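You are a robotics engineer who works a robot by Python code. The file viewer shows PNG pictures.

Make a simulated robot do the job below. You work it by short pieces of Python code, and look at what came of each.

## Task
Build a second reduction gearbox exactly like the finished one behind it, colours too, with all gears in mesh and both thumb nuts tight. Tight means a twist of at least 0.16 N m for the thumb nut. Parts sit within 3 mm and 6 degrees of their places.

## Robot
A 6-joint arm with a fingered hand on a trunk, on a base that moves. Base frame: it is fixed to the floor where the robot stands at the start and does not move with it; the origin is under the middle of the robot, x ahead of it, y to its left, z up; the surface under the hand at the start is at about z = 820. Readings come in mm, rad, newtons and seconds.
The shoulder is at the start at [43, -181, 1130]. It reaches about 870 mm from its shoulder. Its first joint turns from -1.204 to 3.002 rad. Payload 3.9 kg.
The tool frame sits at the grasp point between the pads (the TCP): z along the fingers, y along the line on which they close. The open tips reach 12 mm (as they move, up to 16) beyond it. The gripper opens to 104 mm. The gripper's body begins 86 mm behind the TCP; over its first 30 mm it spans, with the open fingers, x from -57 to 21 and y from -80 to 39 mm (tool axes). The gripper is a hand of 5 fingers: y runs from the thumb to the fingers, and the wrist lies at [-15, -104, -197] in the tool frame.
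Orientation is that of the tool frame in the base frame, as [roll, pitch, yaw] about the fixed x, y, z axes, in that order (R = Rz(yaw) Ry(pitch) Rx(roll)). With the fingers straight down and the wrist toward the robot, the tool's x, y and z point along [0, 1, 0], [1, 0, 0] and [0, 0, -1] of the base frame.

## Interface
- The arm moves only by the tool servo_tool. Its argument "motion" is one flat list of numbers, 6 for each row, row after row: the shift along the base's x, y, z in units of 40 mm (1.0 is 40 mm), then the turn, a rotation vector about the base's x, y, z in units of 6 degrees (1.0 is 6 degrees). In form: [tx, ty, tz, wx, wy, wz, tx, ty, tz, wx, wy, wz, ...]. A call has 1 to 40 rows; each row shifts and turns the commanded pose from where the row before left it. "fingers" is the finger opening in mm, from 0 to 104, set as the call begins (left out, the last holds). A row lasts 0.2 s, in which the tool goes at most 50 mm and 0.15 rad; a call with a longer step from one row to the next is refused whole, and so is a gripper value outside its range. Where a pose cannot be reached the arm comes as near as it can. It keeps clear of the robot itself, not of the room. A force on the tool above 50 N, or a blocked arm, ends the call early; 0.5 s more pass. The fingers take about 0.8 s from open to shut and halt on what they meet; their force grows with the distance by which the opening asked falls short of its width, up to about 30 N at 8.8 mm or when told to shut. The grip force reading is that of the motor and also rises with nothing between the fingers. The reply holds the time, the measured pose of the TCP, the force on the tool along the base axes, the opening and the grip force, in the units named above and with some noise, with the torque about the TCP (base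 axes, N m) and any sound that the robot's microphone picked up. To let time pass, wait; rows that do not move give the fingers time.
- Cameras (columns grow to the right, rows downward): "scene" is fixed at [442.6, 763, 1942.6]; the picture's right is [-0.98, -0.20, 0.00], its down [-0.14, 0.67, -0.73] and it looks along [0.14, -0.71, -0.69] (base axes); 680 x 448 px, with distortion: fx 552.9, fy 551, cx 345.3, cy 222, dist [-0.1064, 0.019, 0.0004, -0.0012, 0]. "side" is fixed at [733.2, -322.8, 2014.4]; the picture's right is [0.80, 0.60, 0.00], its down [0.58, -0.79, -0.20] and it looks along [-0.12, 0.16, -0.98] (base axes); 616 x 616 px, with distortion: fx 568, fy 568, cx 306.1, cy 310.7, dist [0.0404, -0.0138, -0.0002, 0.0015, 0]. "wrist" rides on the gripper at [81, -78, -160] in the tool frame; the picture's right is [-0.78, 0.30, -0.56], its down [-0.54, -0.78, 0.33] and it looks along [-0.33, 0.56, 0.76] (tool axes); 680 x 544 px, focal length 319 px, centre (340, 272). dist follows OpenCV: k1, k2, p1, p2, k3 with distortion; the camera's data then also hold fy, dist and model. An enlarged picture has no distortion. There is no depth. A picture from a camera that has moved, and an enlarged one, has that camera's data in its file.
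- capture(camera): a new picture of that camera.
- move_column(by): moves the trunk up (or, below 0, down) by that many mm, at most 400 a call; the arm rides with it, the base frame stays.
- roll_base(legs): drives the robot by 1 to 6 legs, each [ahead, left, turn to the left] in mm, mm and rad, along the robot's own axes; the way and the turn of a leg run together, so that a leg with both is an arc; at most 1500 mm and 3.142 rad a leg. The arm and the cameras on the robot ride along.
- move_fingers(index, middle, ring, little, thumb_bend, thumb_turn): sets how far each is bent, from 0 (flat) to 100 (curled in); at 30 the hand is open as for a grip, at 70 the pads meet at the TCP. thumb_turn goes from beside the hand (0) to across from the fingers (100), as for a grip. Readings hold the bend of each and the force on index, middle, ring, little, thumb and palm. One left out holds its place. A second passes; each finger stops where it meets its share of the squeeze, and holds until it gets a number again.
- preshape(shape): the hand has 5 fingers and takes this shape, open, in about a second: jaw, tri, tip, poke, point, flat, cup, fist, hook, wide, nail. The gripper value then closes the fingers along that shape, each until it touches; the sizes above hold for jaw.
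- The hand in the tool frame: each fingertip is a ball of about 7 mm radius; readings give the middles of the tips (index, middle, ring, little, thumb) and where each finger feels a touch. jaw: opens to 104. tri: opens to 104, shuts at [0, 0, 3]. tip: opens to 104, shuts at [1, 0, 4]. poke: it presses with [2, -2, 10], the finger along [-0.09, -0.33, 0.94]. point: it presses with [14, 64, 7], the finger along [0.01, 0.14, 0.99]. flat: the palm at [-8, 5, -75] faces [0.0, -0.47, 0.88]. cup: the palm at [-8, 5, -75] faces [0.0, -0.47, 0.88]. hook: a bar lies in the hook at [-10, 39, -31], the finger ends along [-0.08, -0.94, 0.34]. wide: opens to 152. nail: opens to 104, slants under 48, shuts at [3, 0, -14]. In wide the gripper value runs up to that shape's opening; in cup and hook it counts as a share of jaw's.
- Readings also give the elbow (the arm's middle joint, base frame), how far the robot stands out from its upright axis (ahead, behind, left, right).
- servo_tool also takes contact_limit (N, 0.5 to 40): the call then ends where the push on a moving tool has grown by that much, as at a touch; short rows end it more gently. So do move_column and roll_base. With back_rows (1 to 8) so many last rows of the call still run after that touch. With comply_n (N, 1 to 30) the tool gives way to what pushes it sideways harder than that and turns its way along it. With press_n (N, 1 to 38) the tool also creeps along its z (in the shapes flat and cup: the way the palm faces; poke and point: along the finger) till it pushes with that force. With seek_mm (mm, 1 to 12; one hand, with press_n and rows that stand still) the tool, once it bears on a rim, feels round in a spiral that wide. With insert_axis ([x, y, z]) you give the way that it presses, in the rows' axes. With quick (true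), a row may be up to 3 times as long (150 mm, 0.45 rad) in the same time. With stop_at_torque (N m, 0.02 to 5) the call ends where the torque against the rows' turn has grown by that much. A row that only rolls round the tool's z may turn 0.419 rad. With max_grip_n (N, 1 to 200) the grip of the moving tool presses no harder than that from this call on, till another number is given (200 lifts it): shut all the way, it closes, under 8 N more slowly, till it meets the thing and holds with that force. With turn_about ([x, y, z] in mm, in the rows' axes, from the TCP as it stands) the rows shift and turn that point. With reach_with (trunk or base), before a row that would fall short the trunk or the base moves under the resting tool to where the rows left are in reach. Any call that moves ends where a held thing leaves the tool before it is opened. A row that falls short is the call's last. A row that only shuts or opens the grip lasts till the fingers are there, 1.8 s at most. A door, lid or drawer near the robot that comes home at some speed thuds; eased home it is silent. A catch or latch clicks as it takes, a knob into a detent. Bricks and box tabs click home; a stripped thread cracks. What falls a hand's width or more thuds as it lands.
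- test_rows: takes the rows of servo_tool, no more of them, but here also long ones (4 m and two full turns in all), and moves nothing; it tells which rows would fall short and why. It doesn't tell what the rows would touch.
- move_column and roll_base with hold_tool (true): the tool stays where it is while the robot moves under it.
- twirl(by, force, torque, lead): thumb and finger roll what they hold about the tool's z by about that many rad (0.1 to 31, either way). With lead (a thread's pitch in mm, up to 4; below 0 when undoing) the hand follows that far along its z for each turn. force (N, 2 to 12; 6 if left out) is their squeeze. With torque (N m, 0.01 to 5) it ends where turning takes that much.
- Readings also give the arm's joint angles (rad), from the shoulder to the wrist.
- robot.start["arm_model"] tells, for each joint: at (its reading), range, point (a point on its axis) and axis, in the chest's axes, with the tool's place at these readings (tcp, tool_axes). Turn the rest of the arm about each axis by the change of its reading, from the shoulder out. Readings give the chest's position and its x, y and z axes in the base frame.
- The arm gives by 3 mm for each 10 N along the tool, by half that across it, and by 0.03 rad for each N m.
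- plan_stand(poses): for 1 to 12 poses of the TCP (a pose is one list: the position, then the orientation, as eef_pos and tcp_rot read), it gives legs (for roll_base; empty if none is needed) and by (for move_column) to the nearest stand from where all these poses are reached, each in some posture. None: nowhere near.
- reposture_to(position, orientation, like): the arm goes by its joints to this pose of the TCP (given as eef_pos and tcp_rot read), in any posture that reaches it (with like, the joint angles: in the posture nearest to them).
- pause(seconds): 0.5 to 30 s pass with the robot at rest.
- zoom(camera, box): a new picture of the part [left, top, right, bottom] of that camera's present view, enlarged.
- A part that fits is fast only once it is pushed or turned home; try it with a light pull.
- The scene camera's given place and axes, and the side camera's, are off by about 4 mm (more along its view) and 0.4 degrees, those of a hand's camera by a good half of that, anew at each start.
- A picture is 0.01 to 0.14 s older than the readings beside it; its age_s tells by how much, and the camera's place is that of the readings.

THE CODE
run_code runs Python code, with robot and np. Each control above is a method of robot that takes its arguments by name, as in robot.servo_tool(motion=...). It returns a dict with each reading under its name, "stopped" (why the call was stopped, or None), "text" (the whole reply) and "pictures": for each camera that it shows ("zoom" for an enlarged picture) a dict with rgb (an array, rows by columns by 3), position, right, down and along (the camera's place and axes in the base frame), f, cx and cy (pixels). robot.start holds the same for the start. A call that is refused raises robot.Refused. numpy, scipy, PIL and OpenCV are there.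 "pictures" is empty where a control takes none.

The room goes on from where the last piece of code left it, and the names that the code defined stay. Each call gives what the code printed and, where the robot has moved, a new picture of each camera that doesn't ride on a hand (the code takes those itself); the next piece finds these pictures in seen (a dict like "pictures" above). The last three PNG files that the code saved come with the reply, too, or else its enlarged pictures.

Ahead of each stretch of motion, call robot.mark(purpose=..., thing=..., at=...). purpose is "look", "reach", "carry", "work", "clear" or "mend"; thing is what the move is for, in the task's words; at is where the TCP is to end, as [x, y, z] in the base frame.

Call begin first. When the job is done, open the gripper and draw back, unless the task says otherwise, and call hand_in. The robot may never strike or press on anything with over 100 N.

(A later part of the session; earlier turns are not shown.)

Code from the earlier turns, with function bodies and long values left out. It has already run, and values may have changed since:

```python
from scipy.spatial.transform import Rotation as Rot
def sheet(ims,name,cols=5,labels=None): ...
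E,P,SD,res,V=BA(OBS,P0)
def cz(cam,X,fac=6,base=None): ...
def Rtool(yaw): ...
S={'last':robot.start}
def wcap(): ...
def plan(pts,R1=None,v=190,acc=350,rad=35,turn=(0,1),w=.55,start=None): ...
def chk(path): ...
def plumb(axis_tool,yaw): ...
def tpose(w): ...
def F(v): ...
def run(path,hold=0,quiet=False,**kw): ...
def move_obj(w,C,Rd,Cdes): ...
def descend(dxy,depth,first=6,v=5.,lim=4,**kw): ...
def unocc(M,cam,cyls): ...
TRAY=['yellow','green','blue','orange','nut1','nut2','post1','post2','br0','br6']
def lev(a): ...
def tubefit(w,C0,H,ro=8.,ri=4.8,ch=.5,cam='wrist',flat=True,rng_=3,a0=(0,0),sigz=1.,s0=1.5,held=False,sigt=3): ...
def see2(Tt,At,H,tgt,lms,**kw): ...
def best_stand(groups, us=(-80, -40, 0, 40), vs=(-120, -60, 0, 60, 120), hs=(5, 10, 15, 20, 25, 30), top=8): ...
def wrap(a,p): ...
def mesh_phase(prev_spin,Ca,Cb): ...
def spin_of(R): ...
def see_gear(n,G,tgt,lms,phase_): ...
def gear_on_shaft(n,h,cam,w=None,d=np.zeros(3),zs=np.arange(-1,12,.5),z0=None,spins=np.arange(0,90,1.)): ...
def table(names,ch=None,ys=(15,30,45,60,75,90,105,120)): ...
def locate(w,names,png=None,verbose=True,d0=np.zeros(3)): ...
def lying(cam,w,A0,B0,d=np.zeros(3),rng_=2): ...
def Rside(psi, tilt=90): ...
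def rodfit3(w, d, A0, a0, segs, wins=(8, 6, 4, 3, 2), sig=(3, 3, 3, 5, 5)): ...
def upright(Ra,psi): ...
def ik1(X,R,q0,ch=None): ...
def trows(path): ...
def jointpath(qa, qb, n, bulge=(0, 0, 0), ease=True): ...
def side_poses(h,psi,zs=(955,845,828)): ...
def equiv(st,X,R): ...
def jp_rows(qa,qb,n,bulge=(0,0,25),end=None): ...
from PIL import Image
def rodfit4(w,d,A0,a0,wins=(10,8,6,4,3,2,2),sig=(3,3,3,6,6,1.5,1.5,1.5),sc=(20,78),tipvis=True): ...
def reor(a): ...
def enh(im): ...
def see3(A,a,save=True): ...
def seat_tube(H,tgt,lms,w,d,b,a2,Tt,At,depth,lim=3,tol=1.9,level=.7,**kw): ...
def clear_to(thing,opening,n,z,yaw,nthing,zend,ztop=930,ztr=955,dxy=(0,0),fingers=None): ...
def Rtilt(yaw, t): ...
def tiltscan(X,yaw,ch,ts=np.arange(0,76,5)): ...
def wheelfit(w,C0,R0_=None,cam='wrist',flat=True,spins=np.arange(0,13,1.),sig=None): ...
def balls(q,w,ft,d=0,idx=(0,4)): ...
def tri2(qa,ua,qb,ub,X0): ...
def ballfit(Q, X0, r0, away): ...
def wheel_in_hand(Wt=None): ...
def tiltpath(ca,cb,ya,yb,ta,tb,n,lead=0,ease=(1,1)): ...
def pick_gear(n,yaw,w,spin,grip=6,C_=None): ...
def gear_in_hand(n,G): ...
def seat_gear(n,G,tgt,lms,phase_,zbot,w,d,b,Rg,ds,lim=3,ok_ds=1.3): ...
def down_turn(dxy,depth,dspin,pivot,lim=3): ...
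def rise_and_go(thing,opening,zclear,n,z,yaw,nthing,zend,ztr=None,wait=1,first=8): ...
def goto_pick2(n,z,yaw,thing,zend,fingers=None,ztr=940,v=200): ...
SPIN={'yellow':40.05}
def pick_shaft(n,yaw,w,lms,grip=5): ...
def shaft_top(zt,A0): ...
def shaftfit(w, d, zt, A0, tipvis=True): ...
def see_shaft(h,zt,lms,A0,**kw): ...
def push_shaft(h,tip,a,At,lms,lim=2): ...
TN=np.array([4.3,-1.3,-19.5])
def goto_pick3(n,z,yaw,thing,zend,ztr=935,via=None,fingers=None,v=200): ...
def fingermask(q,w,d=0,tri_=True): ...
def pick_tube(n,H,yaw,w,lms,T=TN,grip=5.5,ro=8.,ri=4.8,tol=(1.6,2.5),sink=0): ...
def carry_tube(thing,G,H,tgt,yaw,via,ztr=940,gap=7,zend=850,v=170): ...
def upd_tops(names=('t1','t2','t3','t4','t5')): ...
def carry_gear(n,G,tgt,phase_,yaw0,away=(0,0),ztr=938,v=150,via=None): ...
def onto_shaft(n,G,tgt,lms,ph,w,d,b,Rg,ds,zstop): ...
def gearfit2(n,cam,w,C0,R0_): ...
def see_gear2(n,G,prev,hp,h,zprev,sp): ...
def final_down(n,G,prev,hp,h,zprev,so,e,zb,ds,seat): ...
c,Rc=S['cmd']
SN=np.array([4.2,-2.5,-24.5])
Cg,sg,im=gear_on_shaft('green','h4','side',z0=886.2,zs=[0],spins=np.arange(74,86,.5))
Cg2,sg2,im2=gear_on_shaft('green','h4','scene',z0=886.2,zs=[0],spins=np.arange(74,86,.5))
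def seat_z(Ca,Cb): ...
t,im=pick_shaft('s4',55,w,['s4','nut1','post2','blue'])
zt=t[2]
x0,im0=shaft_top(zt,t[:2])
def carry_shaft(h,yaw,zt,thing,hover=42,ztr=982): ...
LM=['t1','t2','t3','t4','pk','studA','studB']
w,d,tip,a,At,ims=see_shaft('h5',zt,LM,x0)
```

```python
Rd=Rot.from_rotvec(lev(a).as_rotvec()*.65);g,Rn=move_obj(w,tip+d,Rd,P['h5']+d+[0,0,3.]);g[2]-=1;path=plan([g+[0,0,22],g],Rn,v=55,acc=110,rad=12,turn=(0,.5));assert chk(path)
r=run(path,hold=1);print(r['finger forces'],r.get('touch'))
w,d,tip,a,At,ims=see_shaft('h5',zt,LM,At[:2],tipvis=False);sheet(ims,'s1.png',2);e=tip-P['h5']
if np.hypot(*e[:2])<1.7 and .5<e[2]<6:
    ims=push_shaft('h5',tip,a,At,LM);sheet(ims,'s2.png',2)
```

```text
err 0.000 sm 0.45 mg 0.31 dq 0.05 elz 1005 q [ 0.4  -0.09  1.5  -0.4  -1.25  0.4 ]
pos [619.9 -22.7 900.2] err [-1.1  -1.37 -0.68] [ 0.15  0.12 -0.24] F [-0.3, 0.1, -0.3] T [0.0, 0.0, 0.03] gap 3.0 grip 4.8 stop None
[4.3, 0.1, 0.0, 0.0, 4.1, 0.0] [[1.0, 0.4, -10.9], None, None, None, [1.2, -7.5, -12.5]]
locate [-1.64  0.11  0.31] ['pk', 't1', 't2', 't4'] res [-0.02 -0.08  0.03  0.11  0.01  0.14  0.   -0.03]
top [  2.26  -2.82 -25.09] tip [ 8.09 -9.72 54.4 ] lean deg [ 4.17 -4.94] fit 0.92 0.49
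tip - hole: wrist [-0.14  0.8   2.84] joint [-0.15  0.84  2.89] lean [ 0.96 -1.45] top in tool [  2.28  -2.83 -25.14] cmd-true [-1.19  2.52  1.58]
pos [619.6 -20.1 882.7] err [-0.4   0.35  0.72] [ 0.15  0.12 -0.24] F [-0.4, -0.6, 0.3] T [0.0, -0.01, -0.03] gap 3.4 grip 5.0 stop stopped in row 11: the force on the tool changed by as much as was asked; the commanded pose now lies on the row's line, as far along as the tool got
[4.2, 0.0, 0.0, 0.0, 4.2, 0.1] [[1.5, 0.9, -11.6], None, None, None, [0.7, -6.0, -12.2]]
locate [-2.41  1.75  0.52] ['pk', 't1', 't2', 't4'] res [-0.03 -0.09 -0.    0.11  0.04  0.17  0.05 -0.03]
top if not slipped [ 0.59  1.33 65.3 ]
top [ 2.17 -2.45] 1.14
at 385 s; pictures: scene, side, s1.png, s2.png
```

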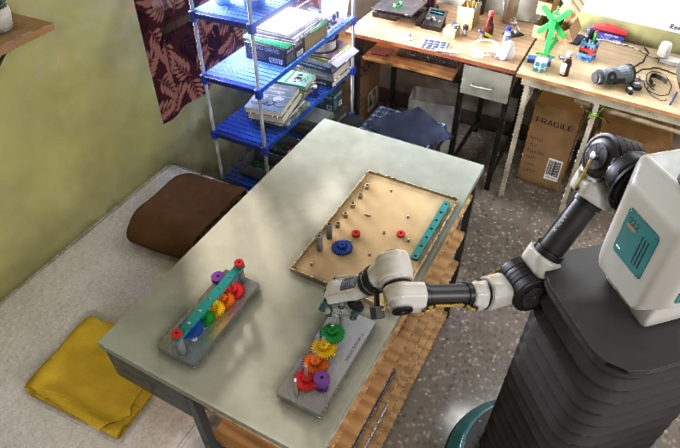

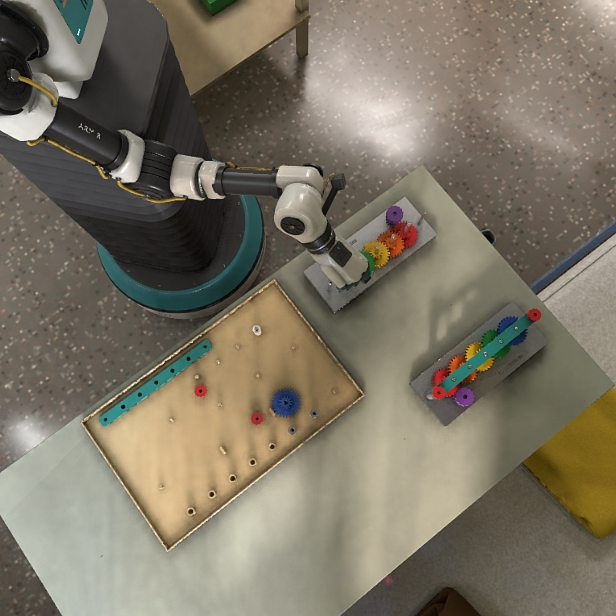

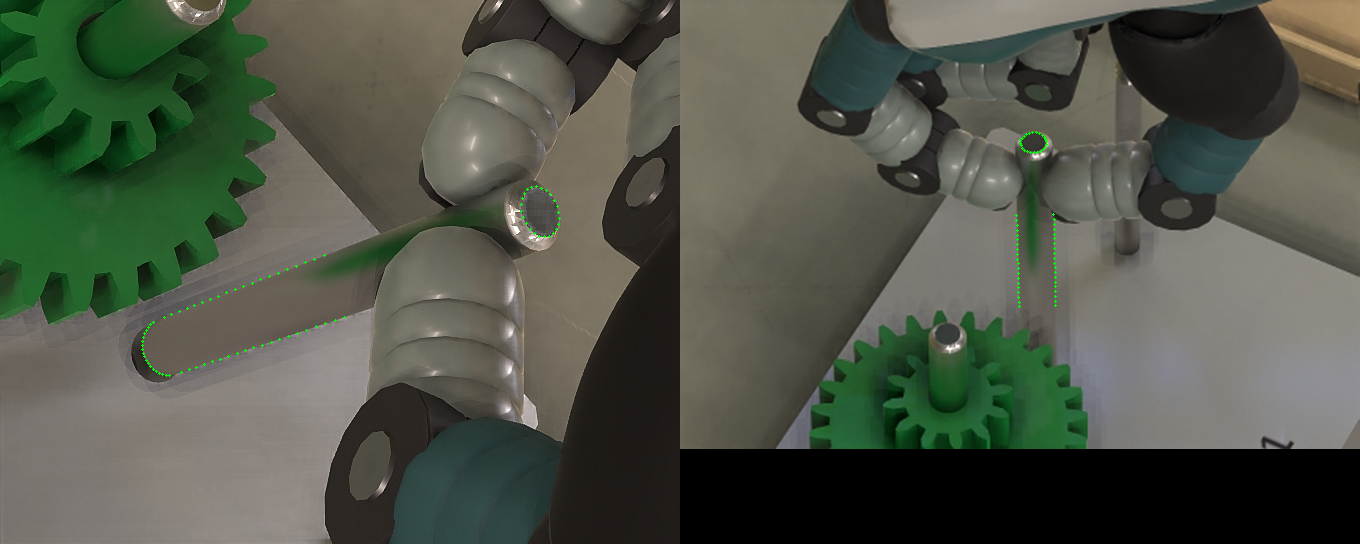

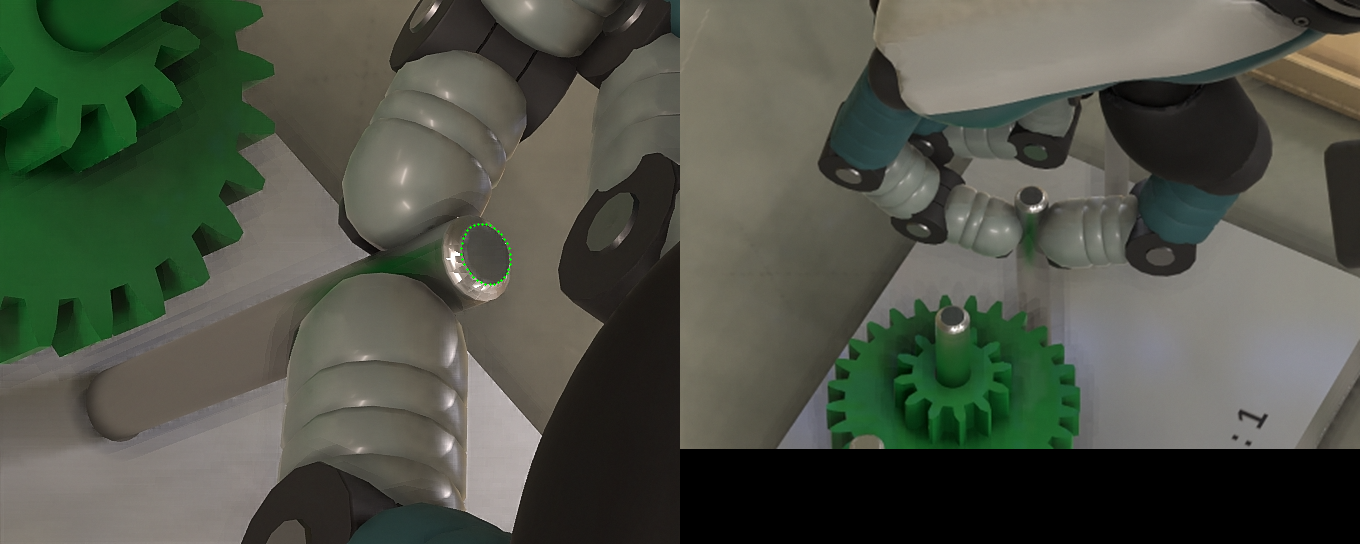

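```python
c,Rc=S['cmd'];robot.mark(purpose='clear',thing='fifth shaft',at=F(np.r_[c[:2],917]))
r=run([(c,Rc)]+plan([np.r_[c[:2],917]],v=100),fingers=27)
P['_s']=P['sp4']-Rtool(72).apply(TN*[1,1,0]);S['offt']=np.array([-1.5,1,0])
r=goto_pick3('_s',876,72,'36 mm spacer',841,ztr=934,via=[np.array([545,-195,925.])])
P['t5']=np.r_[P['h5'][:2],907];upd_tops(('t5',))
w=wcap();Image.fromarray(cz('wrist',P['sp4'],2.5,w)['rgb']).save('s2.png')
G,im=pick_tube('sp4',36,72,w,['sp4','blue','post1','post2','br6']);Image.fromarray(im).save('s1.png')
```

```text
pos [617.9 -19.5 917.4] err [-1.7  0.6  0.4] [ 0.15  0.12 -0.24] F [-0.3, 0.2, -0.2] T [-0.03, 0.01, 0.0] gap 27.6 grip 0.0 stop None
err 0.000 sm 0.33 mg 0.31 dq 0.12 elz 981 q [-0.06  0.39  1.94 -0.09 -1.42  0.87]
pos [ 533.9 -220.   875.8] err [ 0.28  0.84 -0.2 ] [-0.19 -0.03 -0.32] F [-1.1, 0.0, 0.7] T [-0.01, -0.03, 0.01] gap 27.6 grip 0.0 stop None
t5 [ 0.1 -0.3] [-0.27 -0.07] 0.66 0.94
locate [-0.66 -0.06 -0.59] ['sp4', 'blue', 'br6'] res [ 0.64 -0.03 -0.04 -0.07 -0.17  0.11]
err 0.000 sm 0.35 mg 0.58 dq 0.04 elz 985 q [-0.08  0.34  1.85 -0.14 -1.32  0.87]
pos [ 534.8 -220.3  842.9] err [0.79 0.5  1.4 ] [-0.19 -0.03 -0.32] F [0.2, -0.4, -0.3] T [-0.01, -0.01, -0.02] gap 27.6 grip 0.1 stop None
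top in tool [  4.16  -1.93 -18.41] 0.51
pos [ 534.5 -220.1  843. ] err [0.49 0.7  1.5 ] [-0.19 -0.03 -0.32] F [0.23, -0.13, 0.29] T [0.02, 0.0, -0.01] gap 11.1 grip 5.2 stop None
[5.6, 0.0, 0.1, 0.0, 5.2, 0.0] [[3.6, 7.3, -12.1], None, None, None, [1.7, -9.3, -15.3]] [[3.3, 11.3, -14.2], [-9.4, -2.9, -56.6], [-24.9, -6.6, -63.2], [-36.1, -6.6, -67.4], [2.7, -14.4, -15.2]]
held [  4.09  -1.32 -18.47] [0.19 0.07] 0.49
at 393 s; pictures: scene, side, s2.png, s1.png
```

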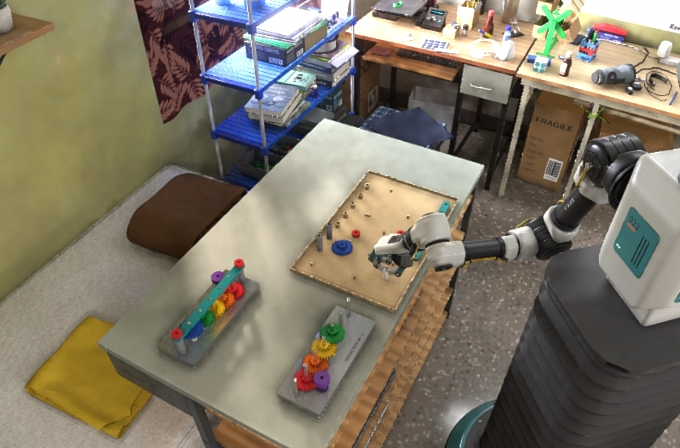

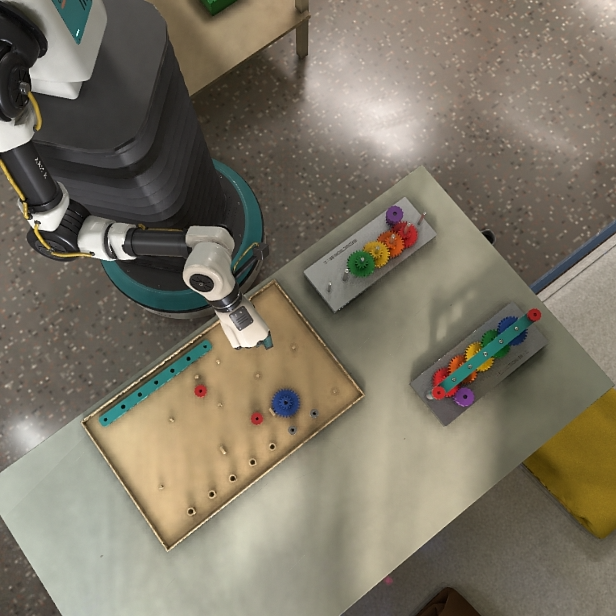

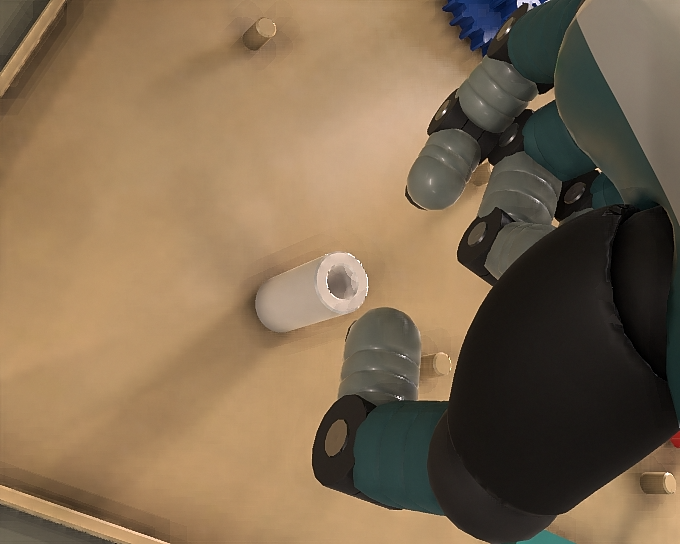

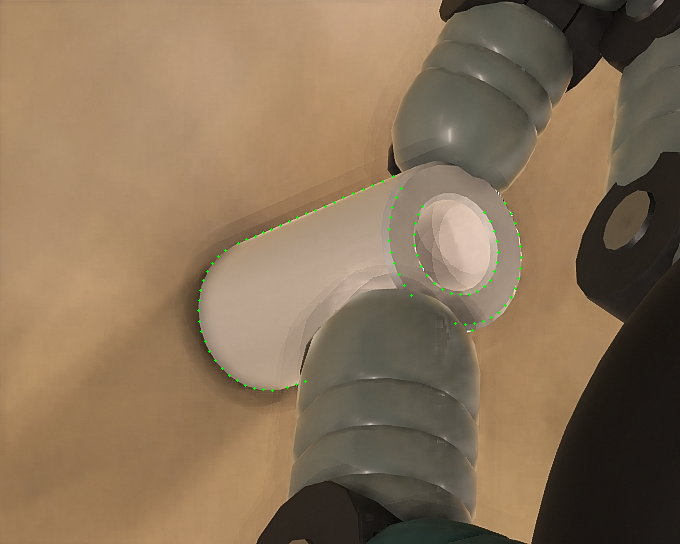

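```python
S['off']=np.array([-1.3,2.3,1.]);c,Rc=S['cmd']
r=carry_tube('36 mm spacer',G,36,P['t5'],95,[np.r_[c[:2],895],np.array([560,-150,948.])],ztr=948,zend=865,v=150)
w,d,b,a2,Tt,At,ims=see2(G[0],G[1],36,P['t5'],LM);sheet(ims,'s1.png',2)
```

```text
err 0.000 sm 0.32 mg 0.35 dq 0.10 elz 985 q [ 0.46 -0.05  1.58 -0.27 -1.41  0.32]
pos [614.9 -21.2 933.2] err [-1.69 -0.    0.67] [-0.06  0.09 -0.35] F [-1.3, 1.0, -0.1] T [0.01, 0.01, 0.0] gap 10.8 grip 5.0 stop None
[5.4, 0.1, 0.1, 0.0, 5.3, 0.1] [[3.6, 7.0, -13.6], None, None, None, [2.6, -9.2, -13.5]]
locate [-3.67 -0.36  1.49] ['pk', 't1', 't2', 't4'] res [ 0.01 -0.09  0.08  0.12  0.02  0.11 -0.12  0.02]
top in tool [  4.49  -1.69 -18.92] bottom - target [-1.18  1.46  8.53] lean [1.35 0.18] fit 0.89 cmd-true [-1.32  1.16 -0.08]
at 397 s; pictures: scene, side, s1.png
```

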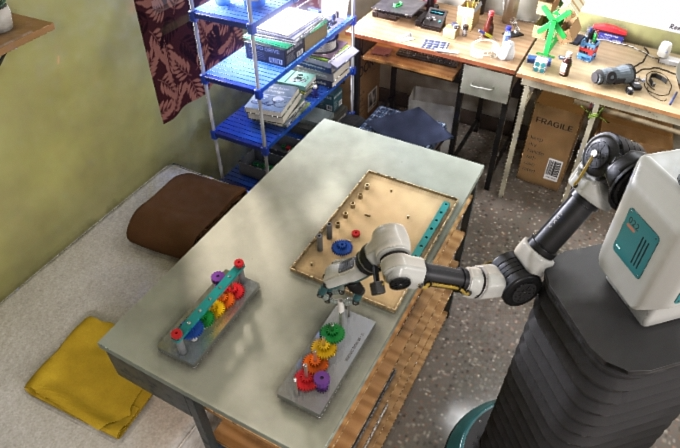

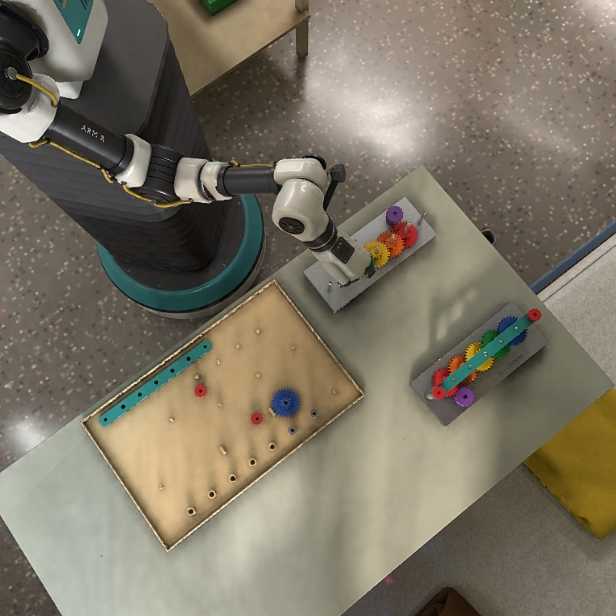

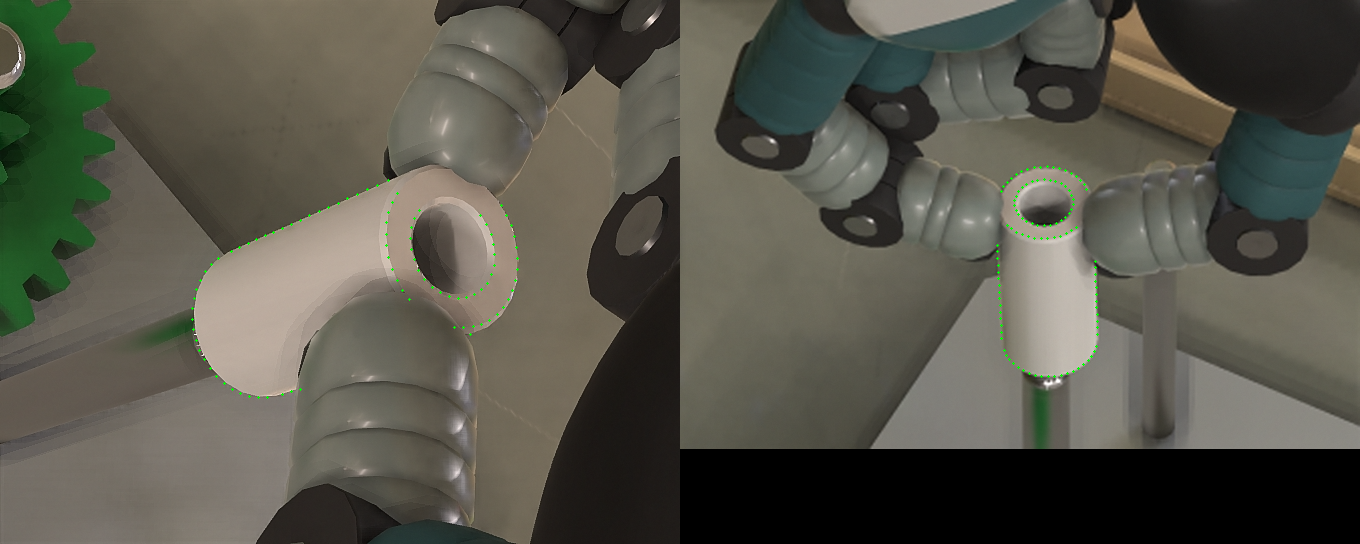

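```python
o,ims,ok=seat_tube(36,P['t5'],LM,w,d,b,a2,Tt,At,907-847,lim=2.5);print(ok);sheet(ims,'s1.png',2)
```

```text
err 0.000 sm 0.47 mg 0.35 dq 0.02 elz 1009 q [ 0.44 -0.05  1.58 -0.27 -1.38  0.33]
pos [616.5 -21.1 925.6] err [-0.98  1.6  -0.93] [-0.08  0.4  -0.18] F [-0.4, -0.6, -0.2] T [0.01, -0.03, 0.02] gap 10.8 grip 5.5 stop None
locate [-2.37  1.45 -0.26] ['pk', 't1', 't2', 't4'] res [-0.09 -0.12  0.03  0.19  0.07  0.16  0.14 -0.02]
top in tool [  4.59  -1.83 -19.5 ] bottom - target [-0.13  0.27  2.19] lean [0.36 0.04] fit 1.15 cmd-true [-1.21  0.96  0.82]
pos [617.3 -22.6 864.8] err [-0.27  0.27  0.46] [-0.08  0.4  -0.18] F [-0.1, 0.8, 0.8] T [0.03, 0.0, -0.01] gap 10.8 grip 4.2 stop None
[5.2, 0.7, 0.0, 0.1, 5.3, 0.1] [[3.6, 6.6, -12.7], [-0.8, -0.5, -40.5], None, None, [2.6, -9.5, -14.9]]
locate [-1.84  1.22 -0.54] ['pk', 't1', 't2', 't4'] res [-0.05 -0.1  -0.02  0.15  0.05  0.16  0.1  -0.03]
bottom z 847.9278439191789
True
at 402 s; pictures: scene, side, s1.png
```

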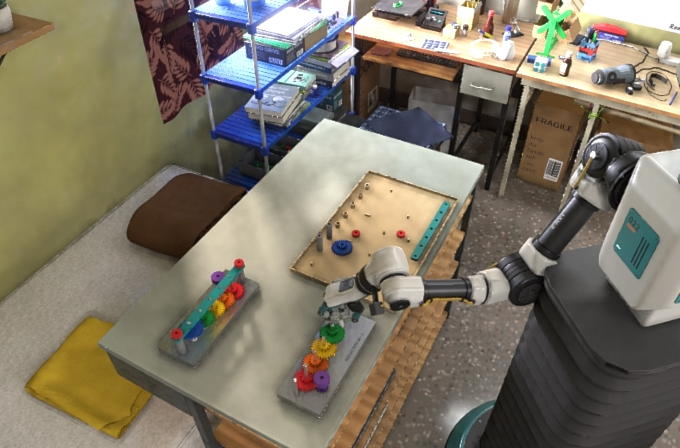

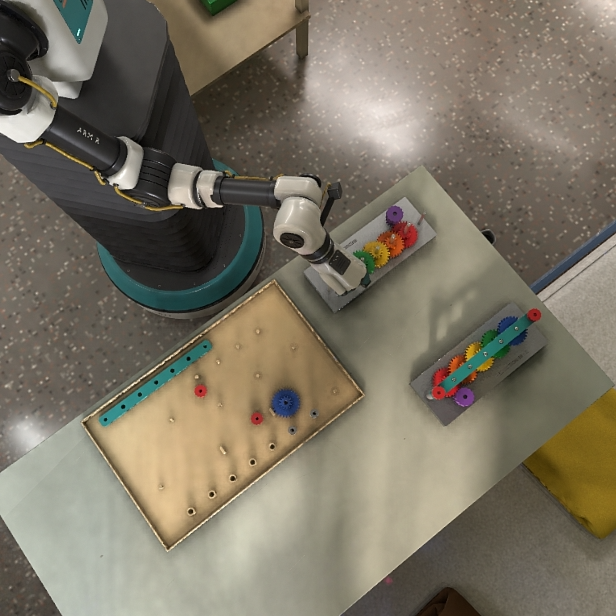

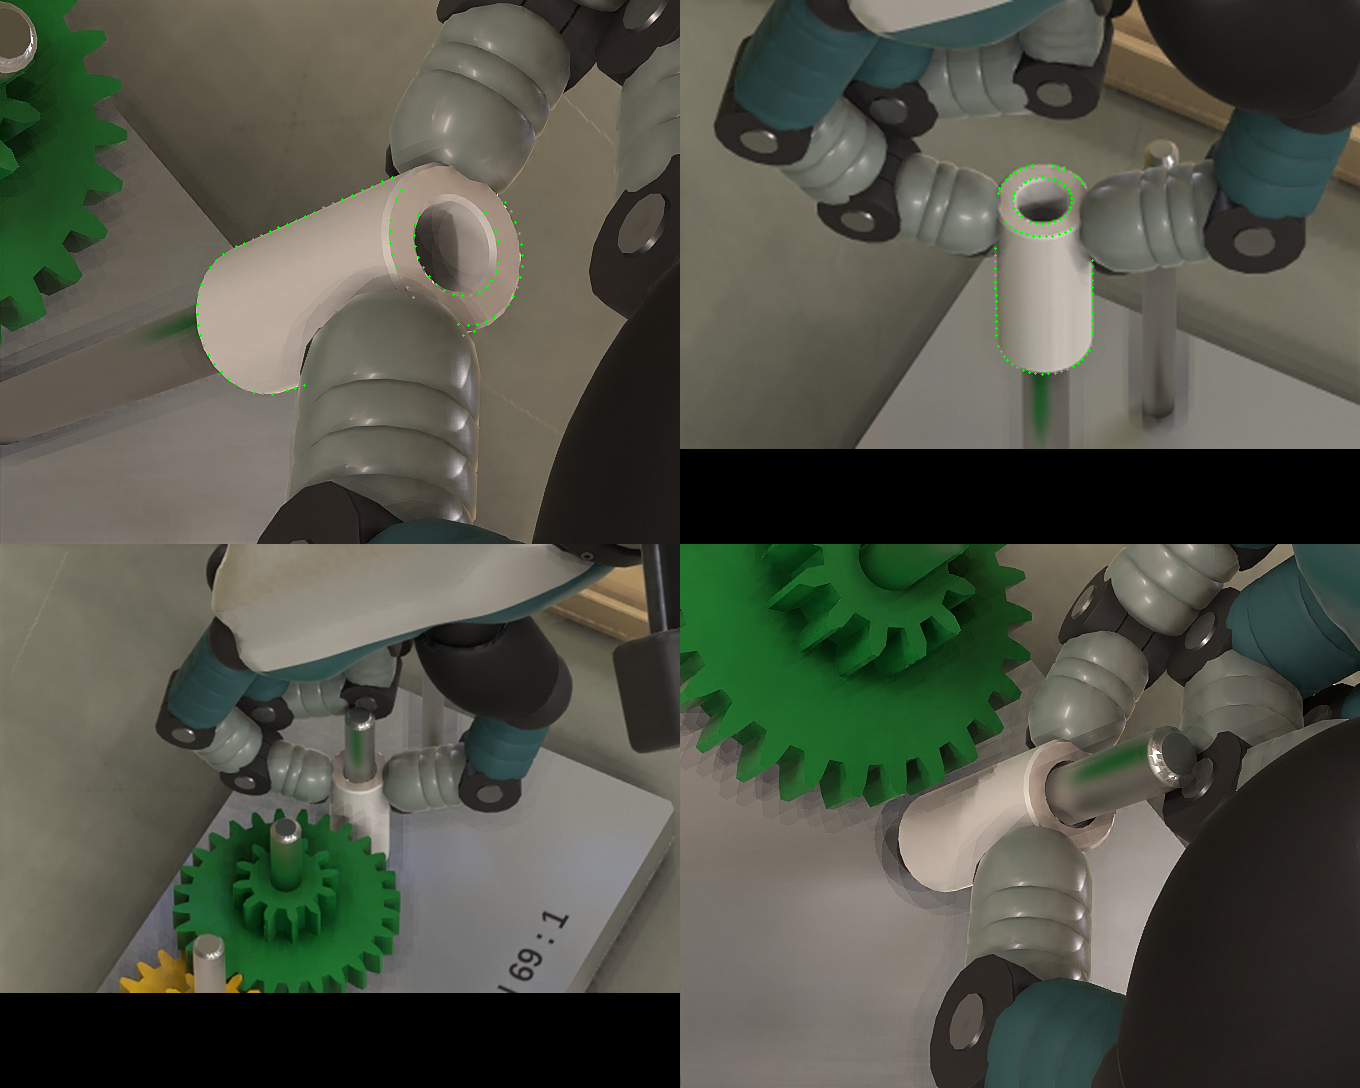

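```python
c,Rc=S['cmd'];xv=Rc.apply([1.,0,0])*[1,1,0];robot.mark(purpose='clear',thing='36 mm spacer',at=F(np.r_[c[:2],920]))
c1=c-xv*1.5+[0,0,1]
r=run([(c1,Rc)]+plan([np.r_[c1[:2],920]],v=100,start=(c1,Rc)),fingers=28)
TP=np.array([4.3,-1.3,-21.])
P['_s']=P['post2']-Rtool(74).apply(TP*[1,1,0]);S['offt']=np.array([0,1,0])
r=goto_pick3('_s',896,74,'grey post',860,ztr=936,via=[np.array([700,-300,932.])])
upd_tops(('t4','t5'));C_,a_,e,im=tubefit(None,np.r_[P['h5'][:2],877.2],36,cam='side',rng_=1.5);print(C_,e)
w=wcap();d=locate(w,['post2','post1','blue','nut1'])
C_,a_,e,im2=tubefit(w,P['post2']+d,56,8.5,3.6,held=True);print(C_-d-P['post2'],e)
sheet([im,im2],'s1.png',2)
```

```text
pos [618.1 -26.3 920.6] err [ 0.4  -1.94  0.6 ] [-0.08  0.4  -0.18] F [0.5, -0.1, -0.8] T [0.01, -0.02, -0.01] gap 29.0 grip 0.1 stop None
err 0.000 sm 0.31 mg 0.37 dq 0.10 elz 1007 q [ 0.44  0.63  1.18  0.25 -1.11  0.55]
pos [ 716.2 -340.9  896.5] err [ 0.63 -1.61  0.5 ] [-0.36  0.2  -0.03] F [0.0, 0.4, -0.9] T [0.04, -0.01, 0.02] gap 29.0 grip 0.0 stop None
t4 [0.36 0.05] [0.16 0.09] 0.61 1.0
t5 [0.15 0.35] [-0.12  0.31] 1.0 1.03
[616.3  -19.39 877.2 ] 0.5221117937240398
locate [0.16 0.43 0.4 ] ['post2', 'post1', 'blue', 'nut1'] res [-0.03 -0.07  0.    0.03  0.04 -0.01 -0.02  0.04]
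[ 0.14 -0.19  0.19] 1.0614804762721761
at 407 s; pictures: scene, side, s1.png
```

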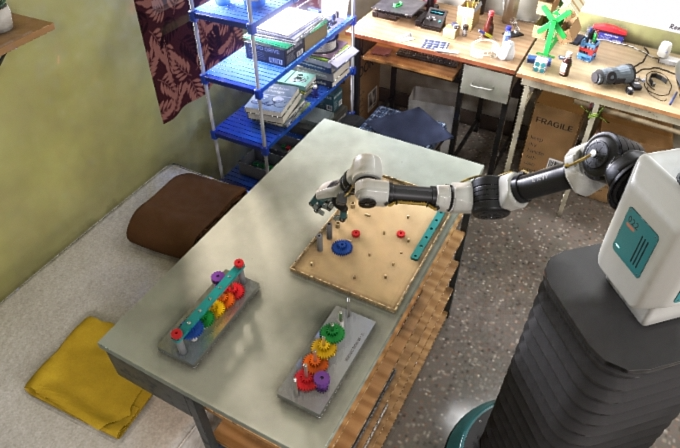

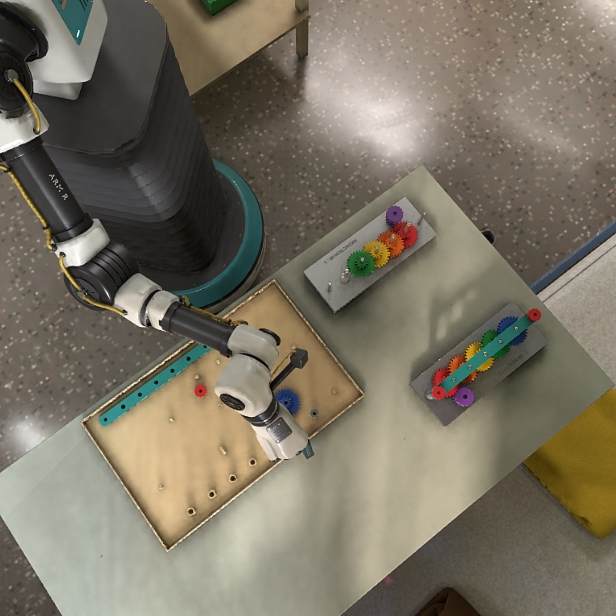

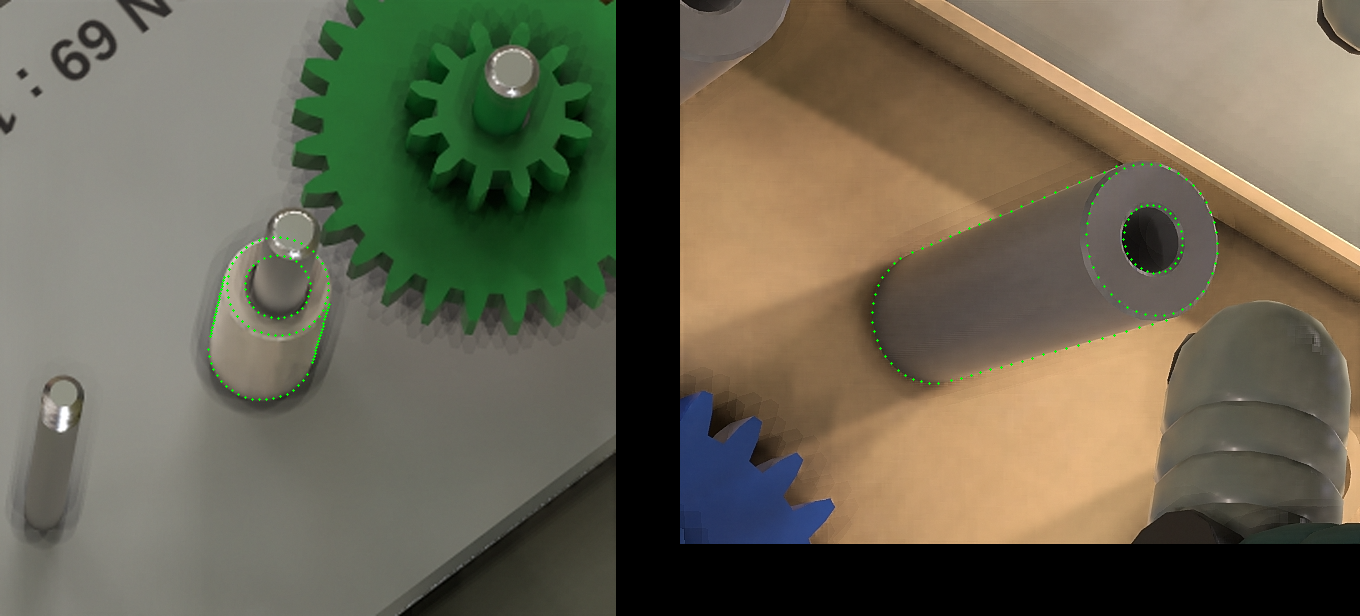

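```python
PK=dict(ro=8.55,ri=3.7)
G,im=pick_tube('post2',56,74,w,['post2','post1','blue','nut1'],T=TP,**PK);Image.fromarray(im).save('s2.png')
assert G is not None
TRAY.remove('post2');S['off']=np.array([-1.,1.,.7]);c,Rc=S['cmd']
r=carry_tube('grey post',G,56,P['studB'],85,[np.r_[c[:2],915],np.array([668,-280,962.])],ztr=968,gap=7,zend=877,v=160)
LM=['t1','t2','t3','t4','t5','pk','studA']
w,d,b,a2,Tt,At,ims=see2(G[0],G[1],56,P['studB'],LM,**PK);sheet(ims,'s1.png',2)
```

```text
locate [0.16 0.44 0.41] ['post2', 'post1', 'blue', 'nut1'] res [-0.03 -0.06  0.    0.04  0.05 -0.02 -0.02  0.04]
err 0.000 sm 0.29 mg 0.90 dq 0.04 elz 1060 q [ 0.45  0.58  1.07  0.21 -1.01  0.55]
pos [ 716.  -337.8  859.5] err [0.48 0.5  0.21] [-0.36  0.2  -0.03] F [0.2, 0.8, 0.2] T [-0.01, 0.02, -0.02] gap 29.0 grip 0.1 stop None
top in tool [  2.91  -1.31 -21.48] 1.12
pos [ 716.1 -337.9  859.8] err [0.58 0.4  0.51] [-0.39  0.08 -0.03] F [0.3, -0.05, 0.2] T [-0.03, -0.01, -0.02] gap 10.1 grip 5.0 stop None
[6.8, 0.0, 0.0, 0.0, 6.3, 0.1] [[2.0, 7.3, -9.2], None, None, None, [2.0, -8.9, -12.5]] [[3.2, 12.0, -13.5], [-9.2, -3.8, -54.6], [-25.0, -7.2, -62.7], [-36.1, -7.9, -67.1], [2.1, -15.2, -14.6]]
held [  2.85  -1.12 -20.98] [ 1.28 -0.67] 0.6
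err 0.000 sm 0.30 mg 0.39 dq 0.14 elz 1007 q [ 0.43 -0.01  1.7  -0.32 -1.54  0.45]
pos [603.9 -63.  954.1] err [-0.52 -1.06 -1.42] [-0.21  0.23 -0.26] F [-0.4, 0.4, -0.4] T [0.0, -0.04, -0.03] gap 10.1 grip 5.2 stop None
[6.5, 0.0, 0.1, 0.0, 6.5, 0.1] [[2.5, 6.3, -10.6], None, None, None, [0.8, -8.1, -11.3]]
locate [-2.07  0.14 -0.48] ['t1', 't2', 't4', 't5'] res [-0.07  0.01 -0.03  0.06  0.11 -0.05 -0.   -0.02]
top in tool [  2.82  -2.32 -22.77] bottom - target [-1.38  1.05  7.73] lean [ 1.12 -2.69] fit 1.05 cmd-true [-1.78  2.77  1.83]
at 413 s; pictures: scene, side, s2.png, s1.png
```

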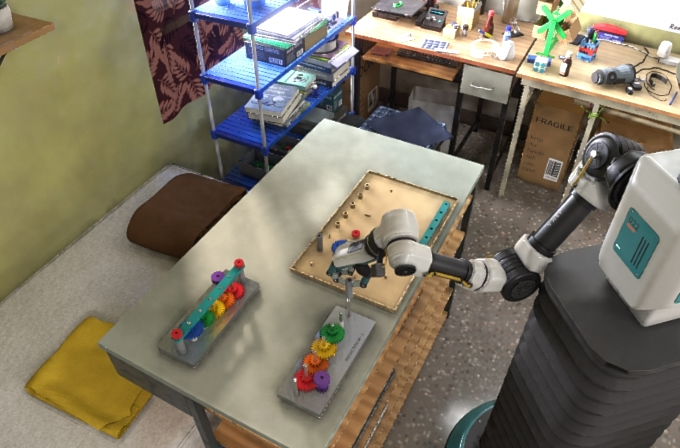

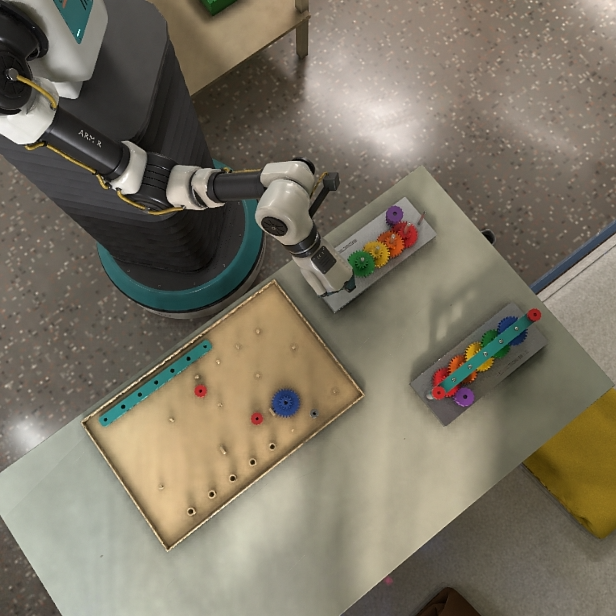

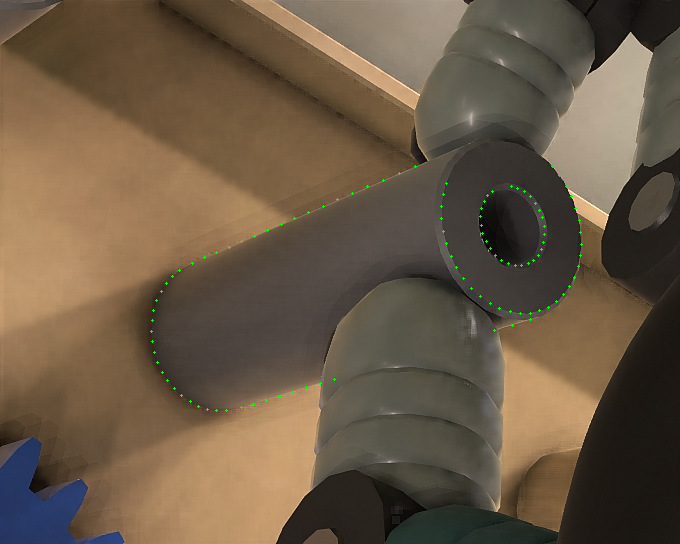

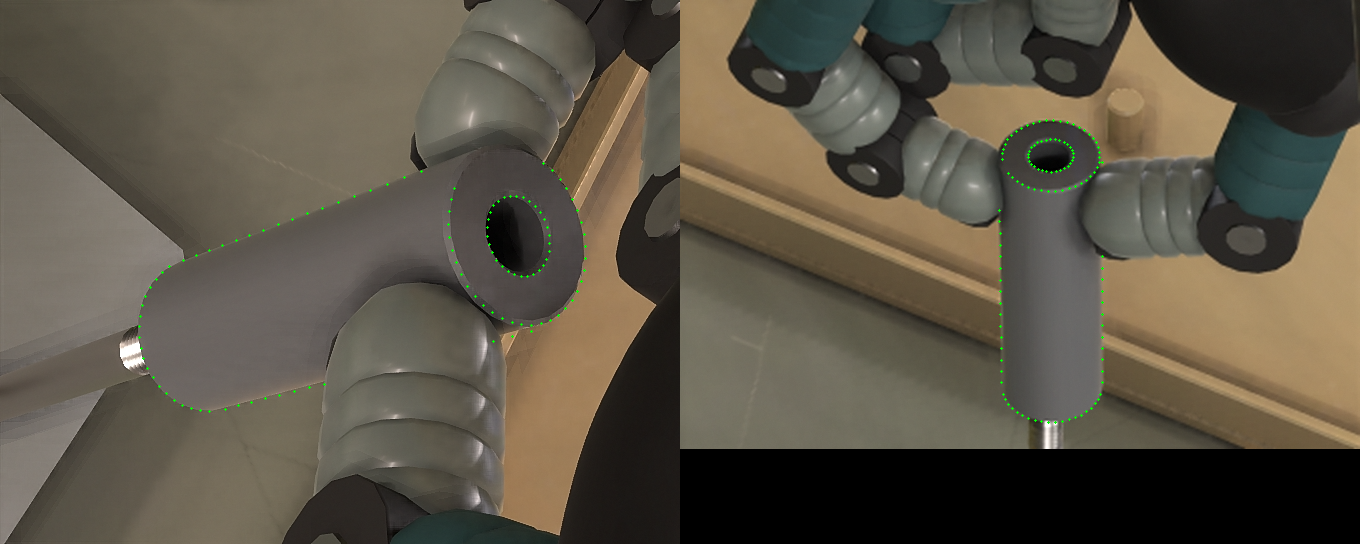

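```python
o,ims,ok=seat_tube(56,P['studB'],LM,w,d,b,a2,Tt,At,912.8-841.2+2,lim=2.5,tol=1.6,level=.9,**PK);print(ok);sheet(ims,'s1.png',2)
```

```text
err 0.000 sm 0.45 mg 0.37 dq 0.04 elz 1005 q [ 0.42 -0.03  1.68 -0.38 -1.5   0.43]
pos [605.3 -62.8 950.6] err [ 0.09 -1.22  0.05] [-0.01  0.15 -0.18] F [0.1, -0.1, -0.5] T [0.01, -0.04, -0.01] gap 10.1 grip 5.3 stop None
locate [-1.41  0.69 -0.35] ['t1', 't2', 't4'] res [-0.04  0.01 -0.03  0.06  0.07 -0.07]
top in tool [  2.73  -2.23 -22.76] bottom - target [-0.09  1.41  2.95] lean [ 0.  -0.8] fit 1.12 cmd-true [-1.6   1.64  1.39]
pos [604.2 -63.6 897.8] err [-1.07 -1.1  23.8 ] [-0.01  0.1  -0.18] F [0.2, 1.7, -0.1] T [-0.04, 0.03, -0.04] gap 10.2 grip 5.0 stop stopped in row 15: the force on the tool changed by as much as was asked; the commanded pose now lies on the row's line, as far along as the tool got
[7.3, 0.1, 0.1, 0.0, 6.6, 0.0] [[2.8, 7.0, -10.9], None, None, None, [0.7, -9.6, -12.6]]
locate [-1.84  1.37  0.01] ['t2', 't4', 't5'] res [-0.24  0.07  0.07 -0.03  0.12 -0.04]
bottom z 863.6361680169982
True
at 418 s; pictures: scene, side, s1.png
```

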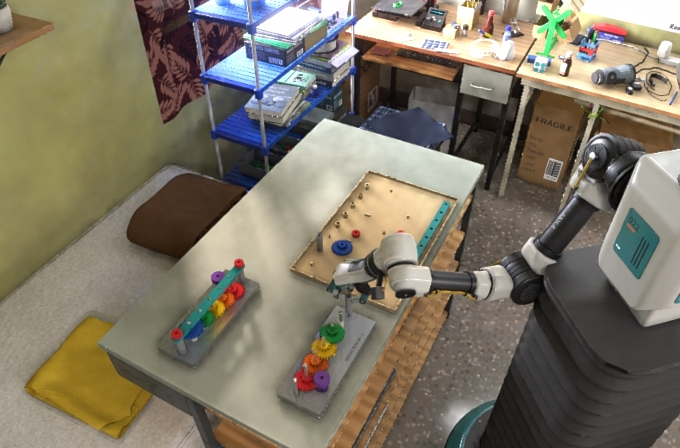

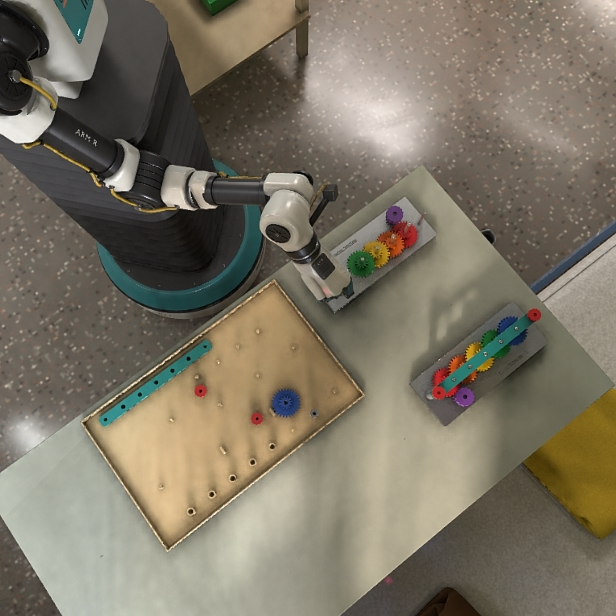

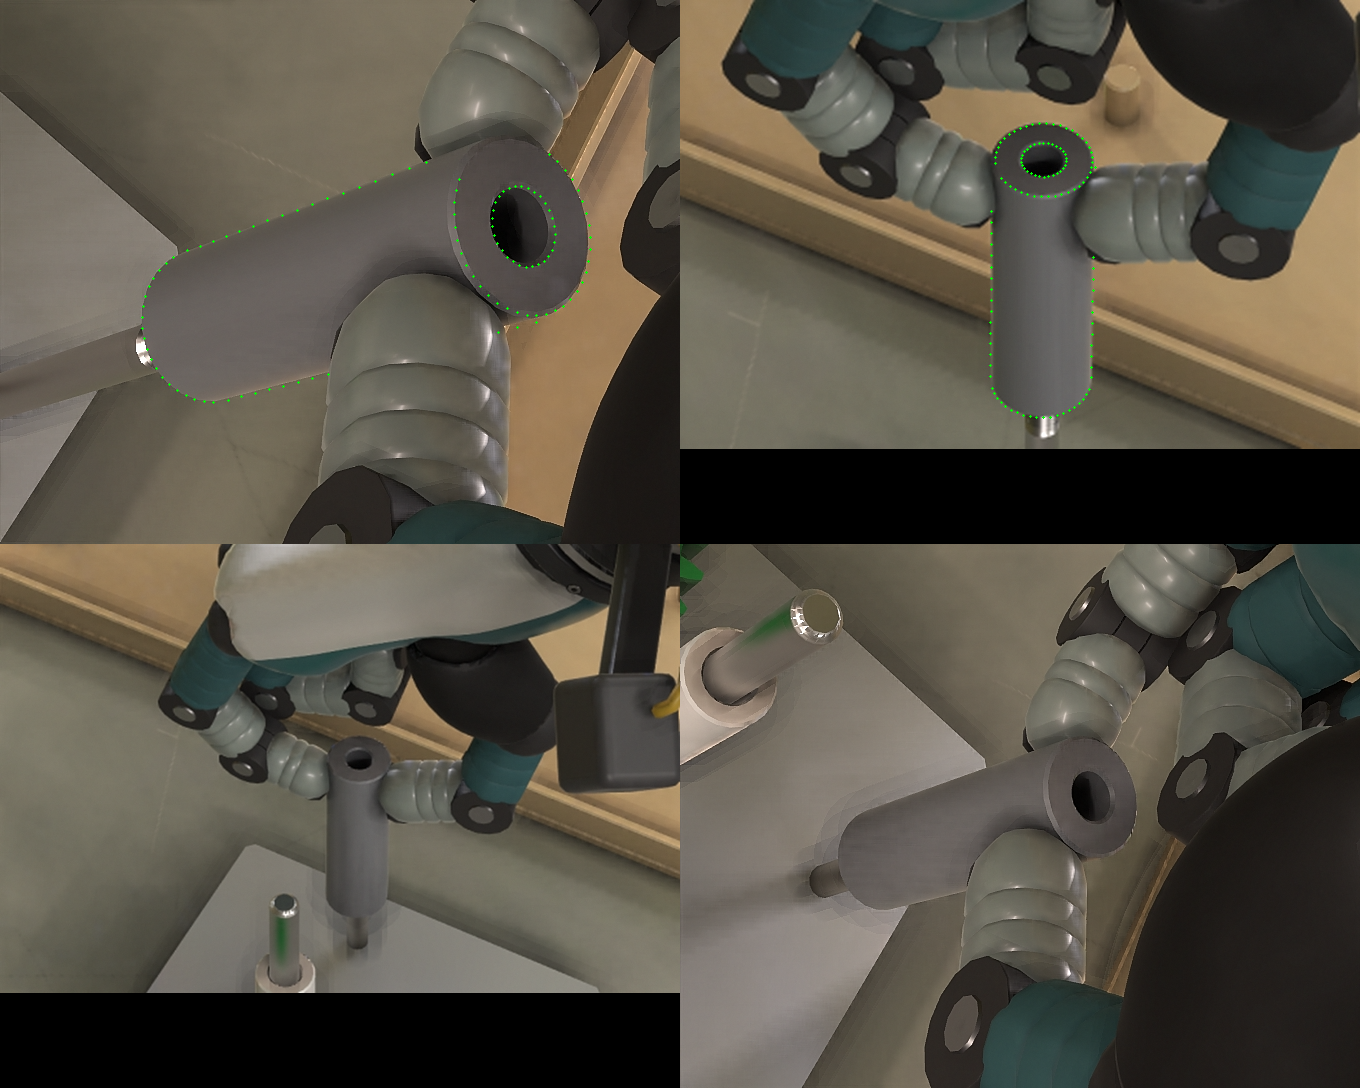

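```python
r=descend(np.array([.2,1.3]),24.5,lim=3);print(r['finger forces'],r.get('touch'))
w=wcap();d=locate(w,LM);pt,Rt=tpose(w);Tt=o[4];print('bottom',pt+Rt.apply(Tt)-d-[0,0,56]-np.r_[P['studB'][:2],841.2])
sheet([cz('scene',pt-d,9)['rgb'],cz('wrist',pt,4,w)['rgb']],'s1.png',2)
```

```text
pos [605.  -62.3 875.5] err [0.6 0.  2.2] [ 0.1   0.09 -0.18] F [-0.4, -1.2, -0.3] T [0.02, -0.02, 0.0] gap 10.5 grip 4.7 stop stopped in row 10: the force on the tool changed by as much as was asked; the commanded pose now lies on the row's line, as far along as the tool got
[6.2, 1.3, 0.1, 0.0, 6.2, 0.0] [[1.3, 6.7, -12.1], [-2.1, -0.2, -35.4], None, None, [1.7, -9.4, -12.8]]
locate [-1.67  0.62 -0.37] ['t2', 't4', 't5'] res [ 0.07  0.02  0.03 -0.06 -0.1   0.05]
bottom [-0.05  0.04  0.95]
at 421 s; pictures: scene, side, s1.png
```

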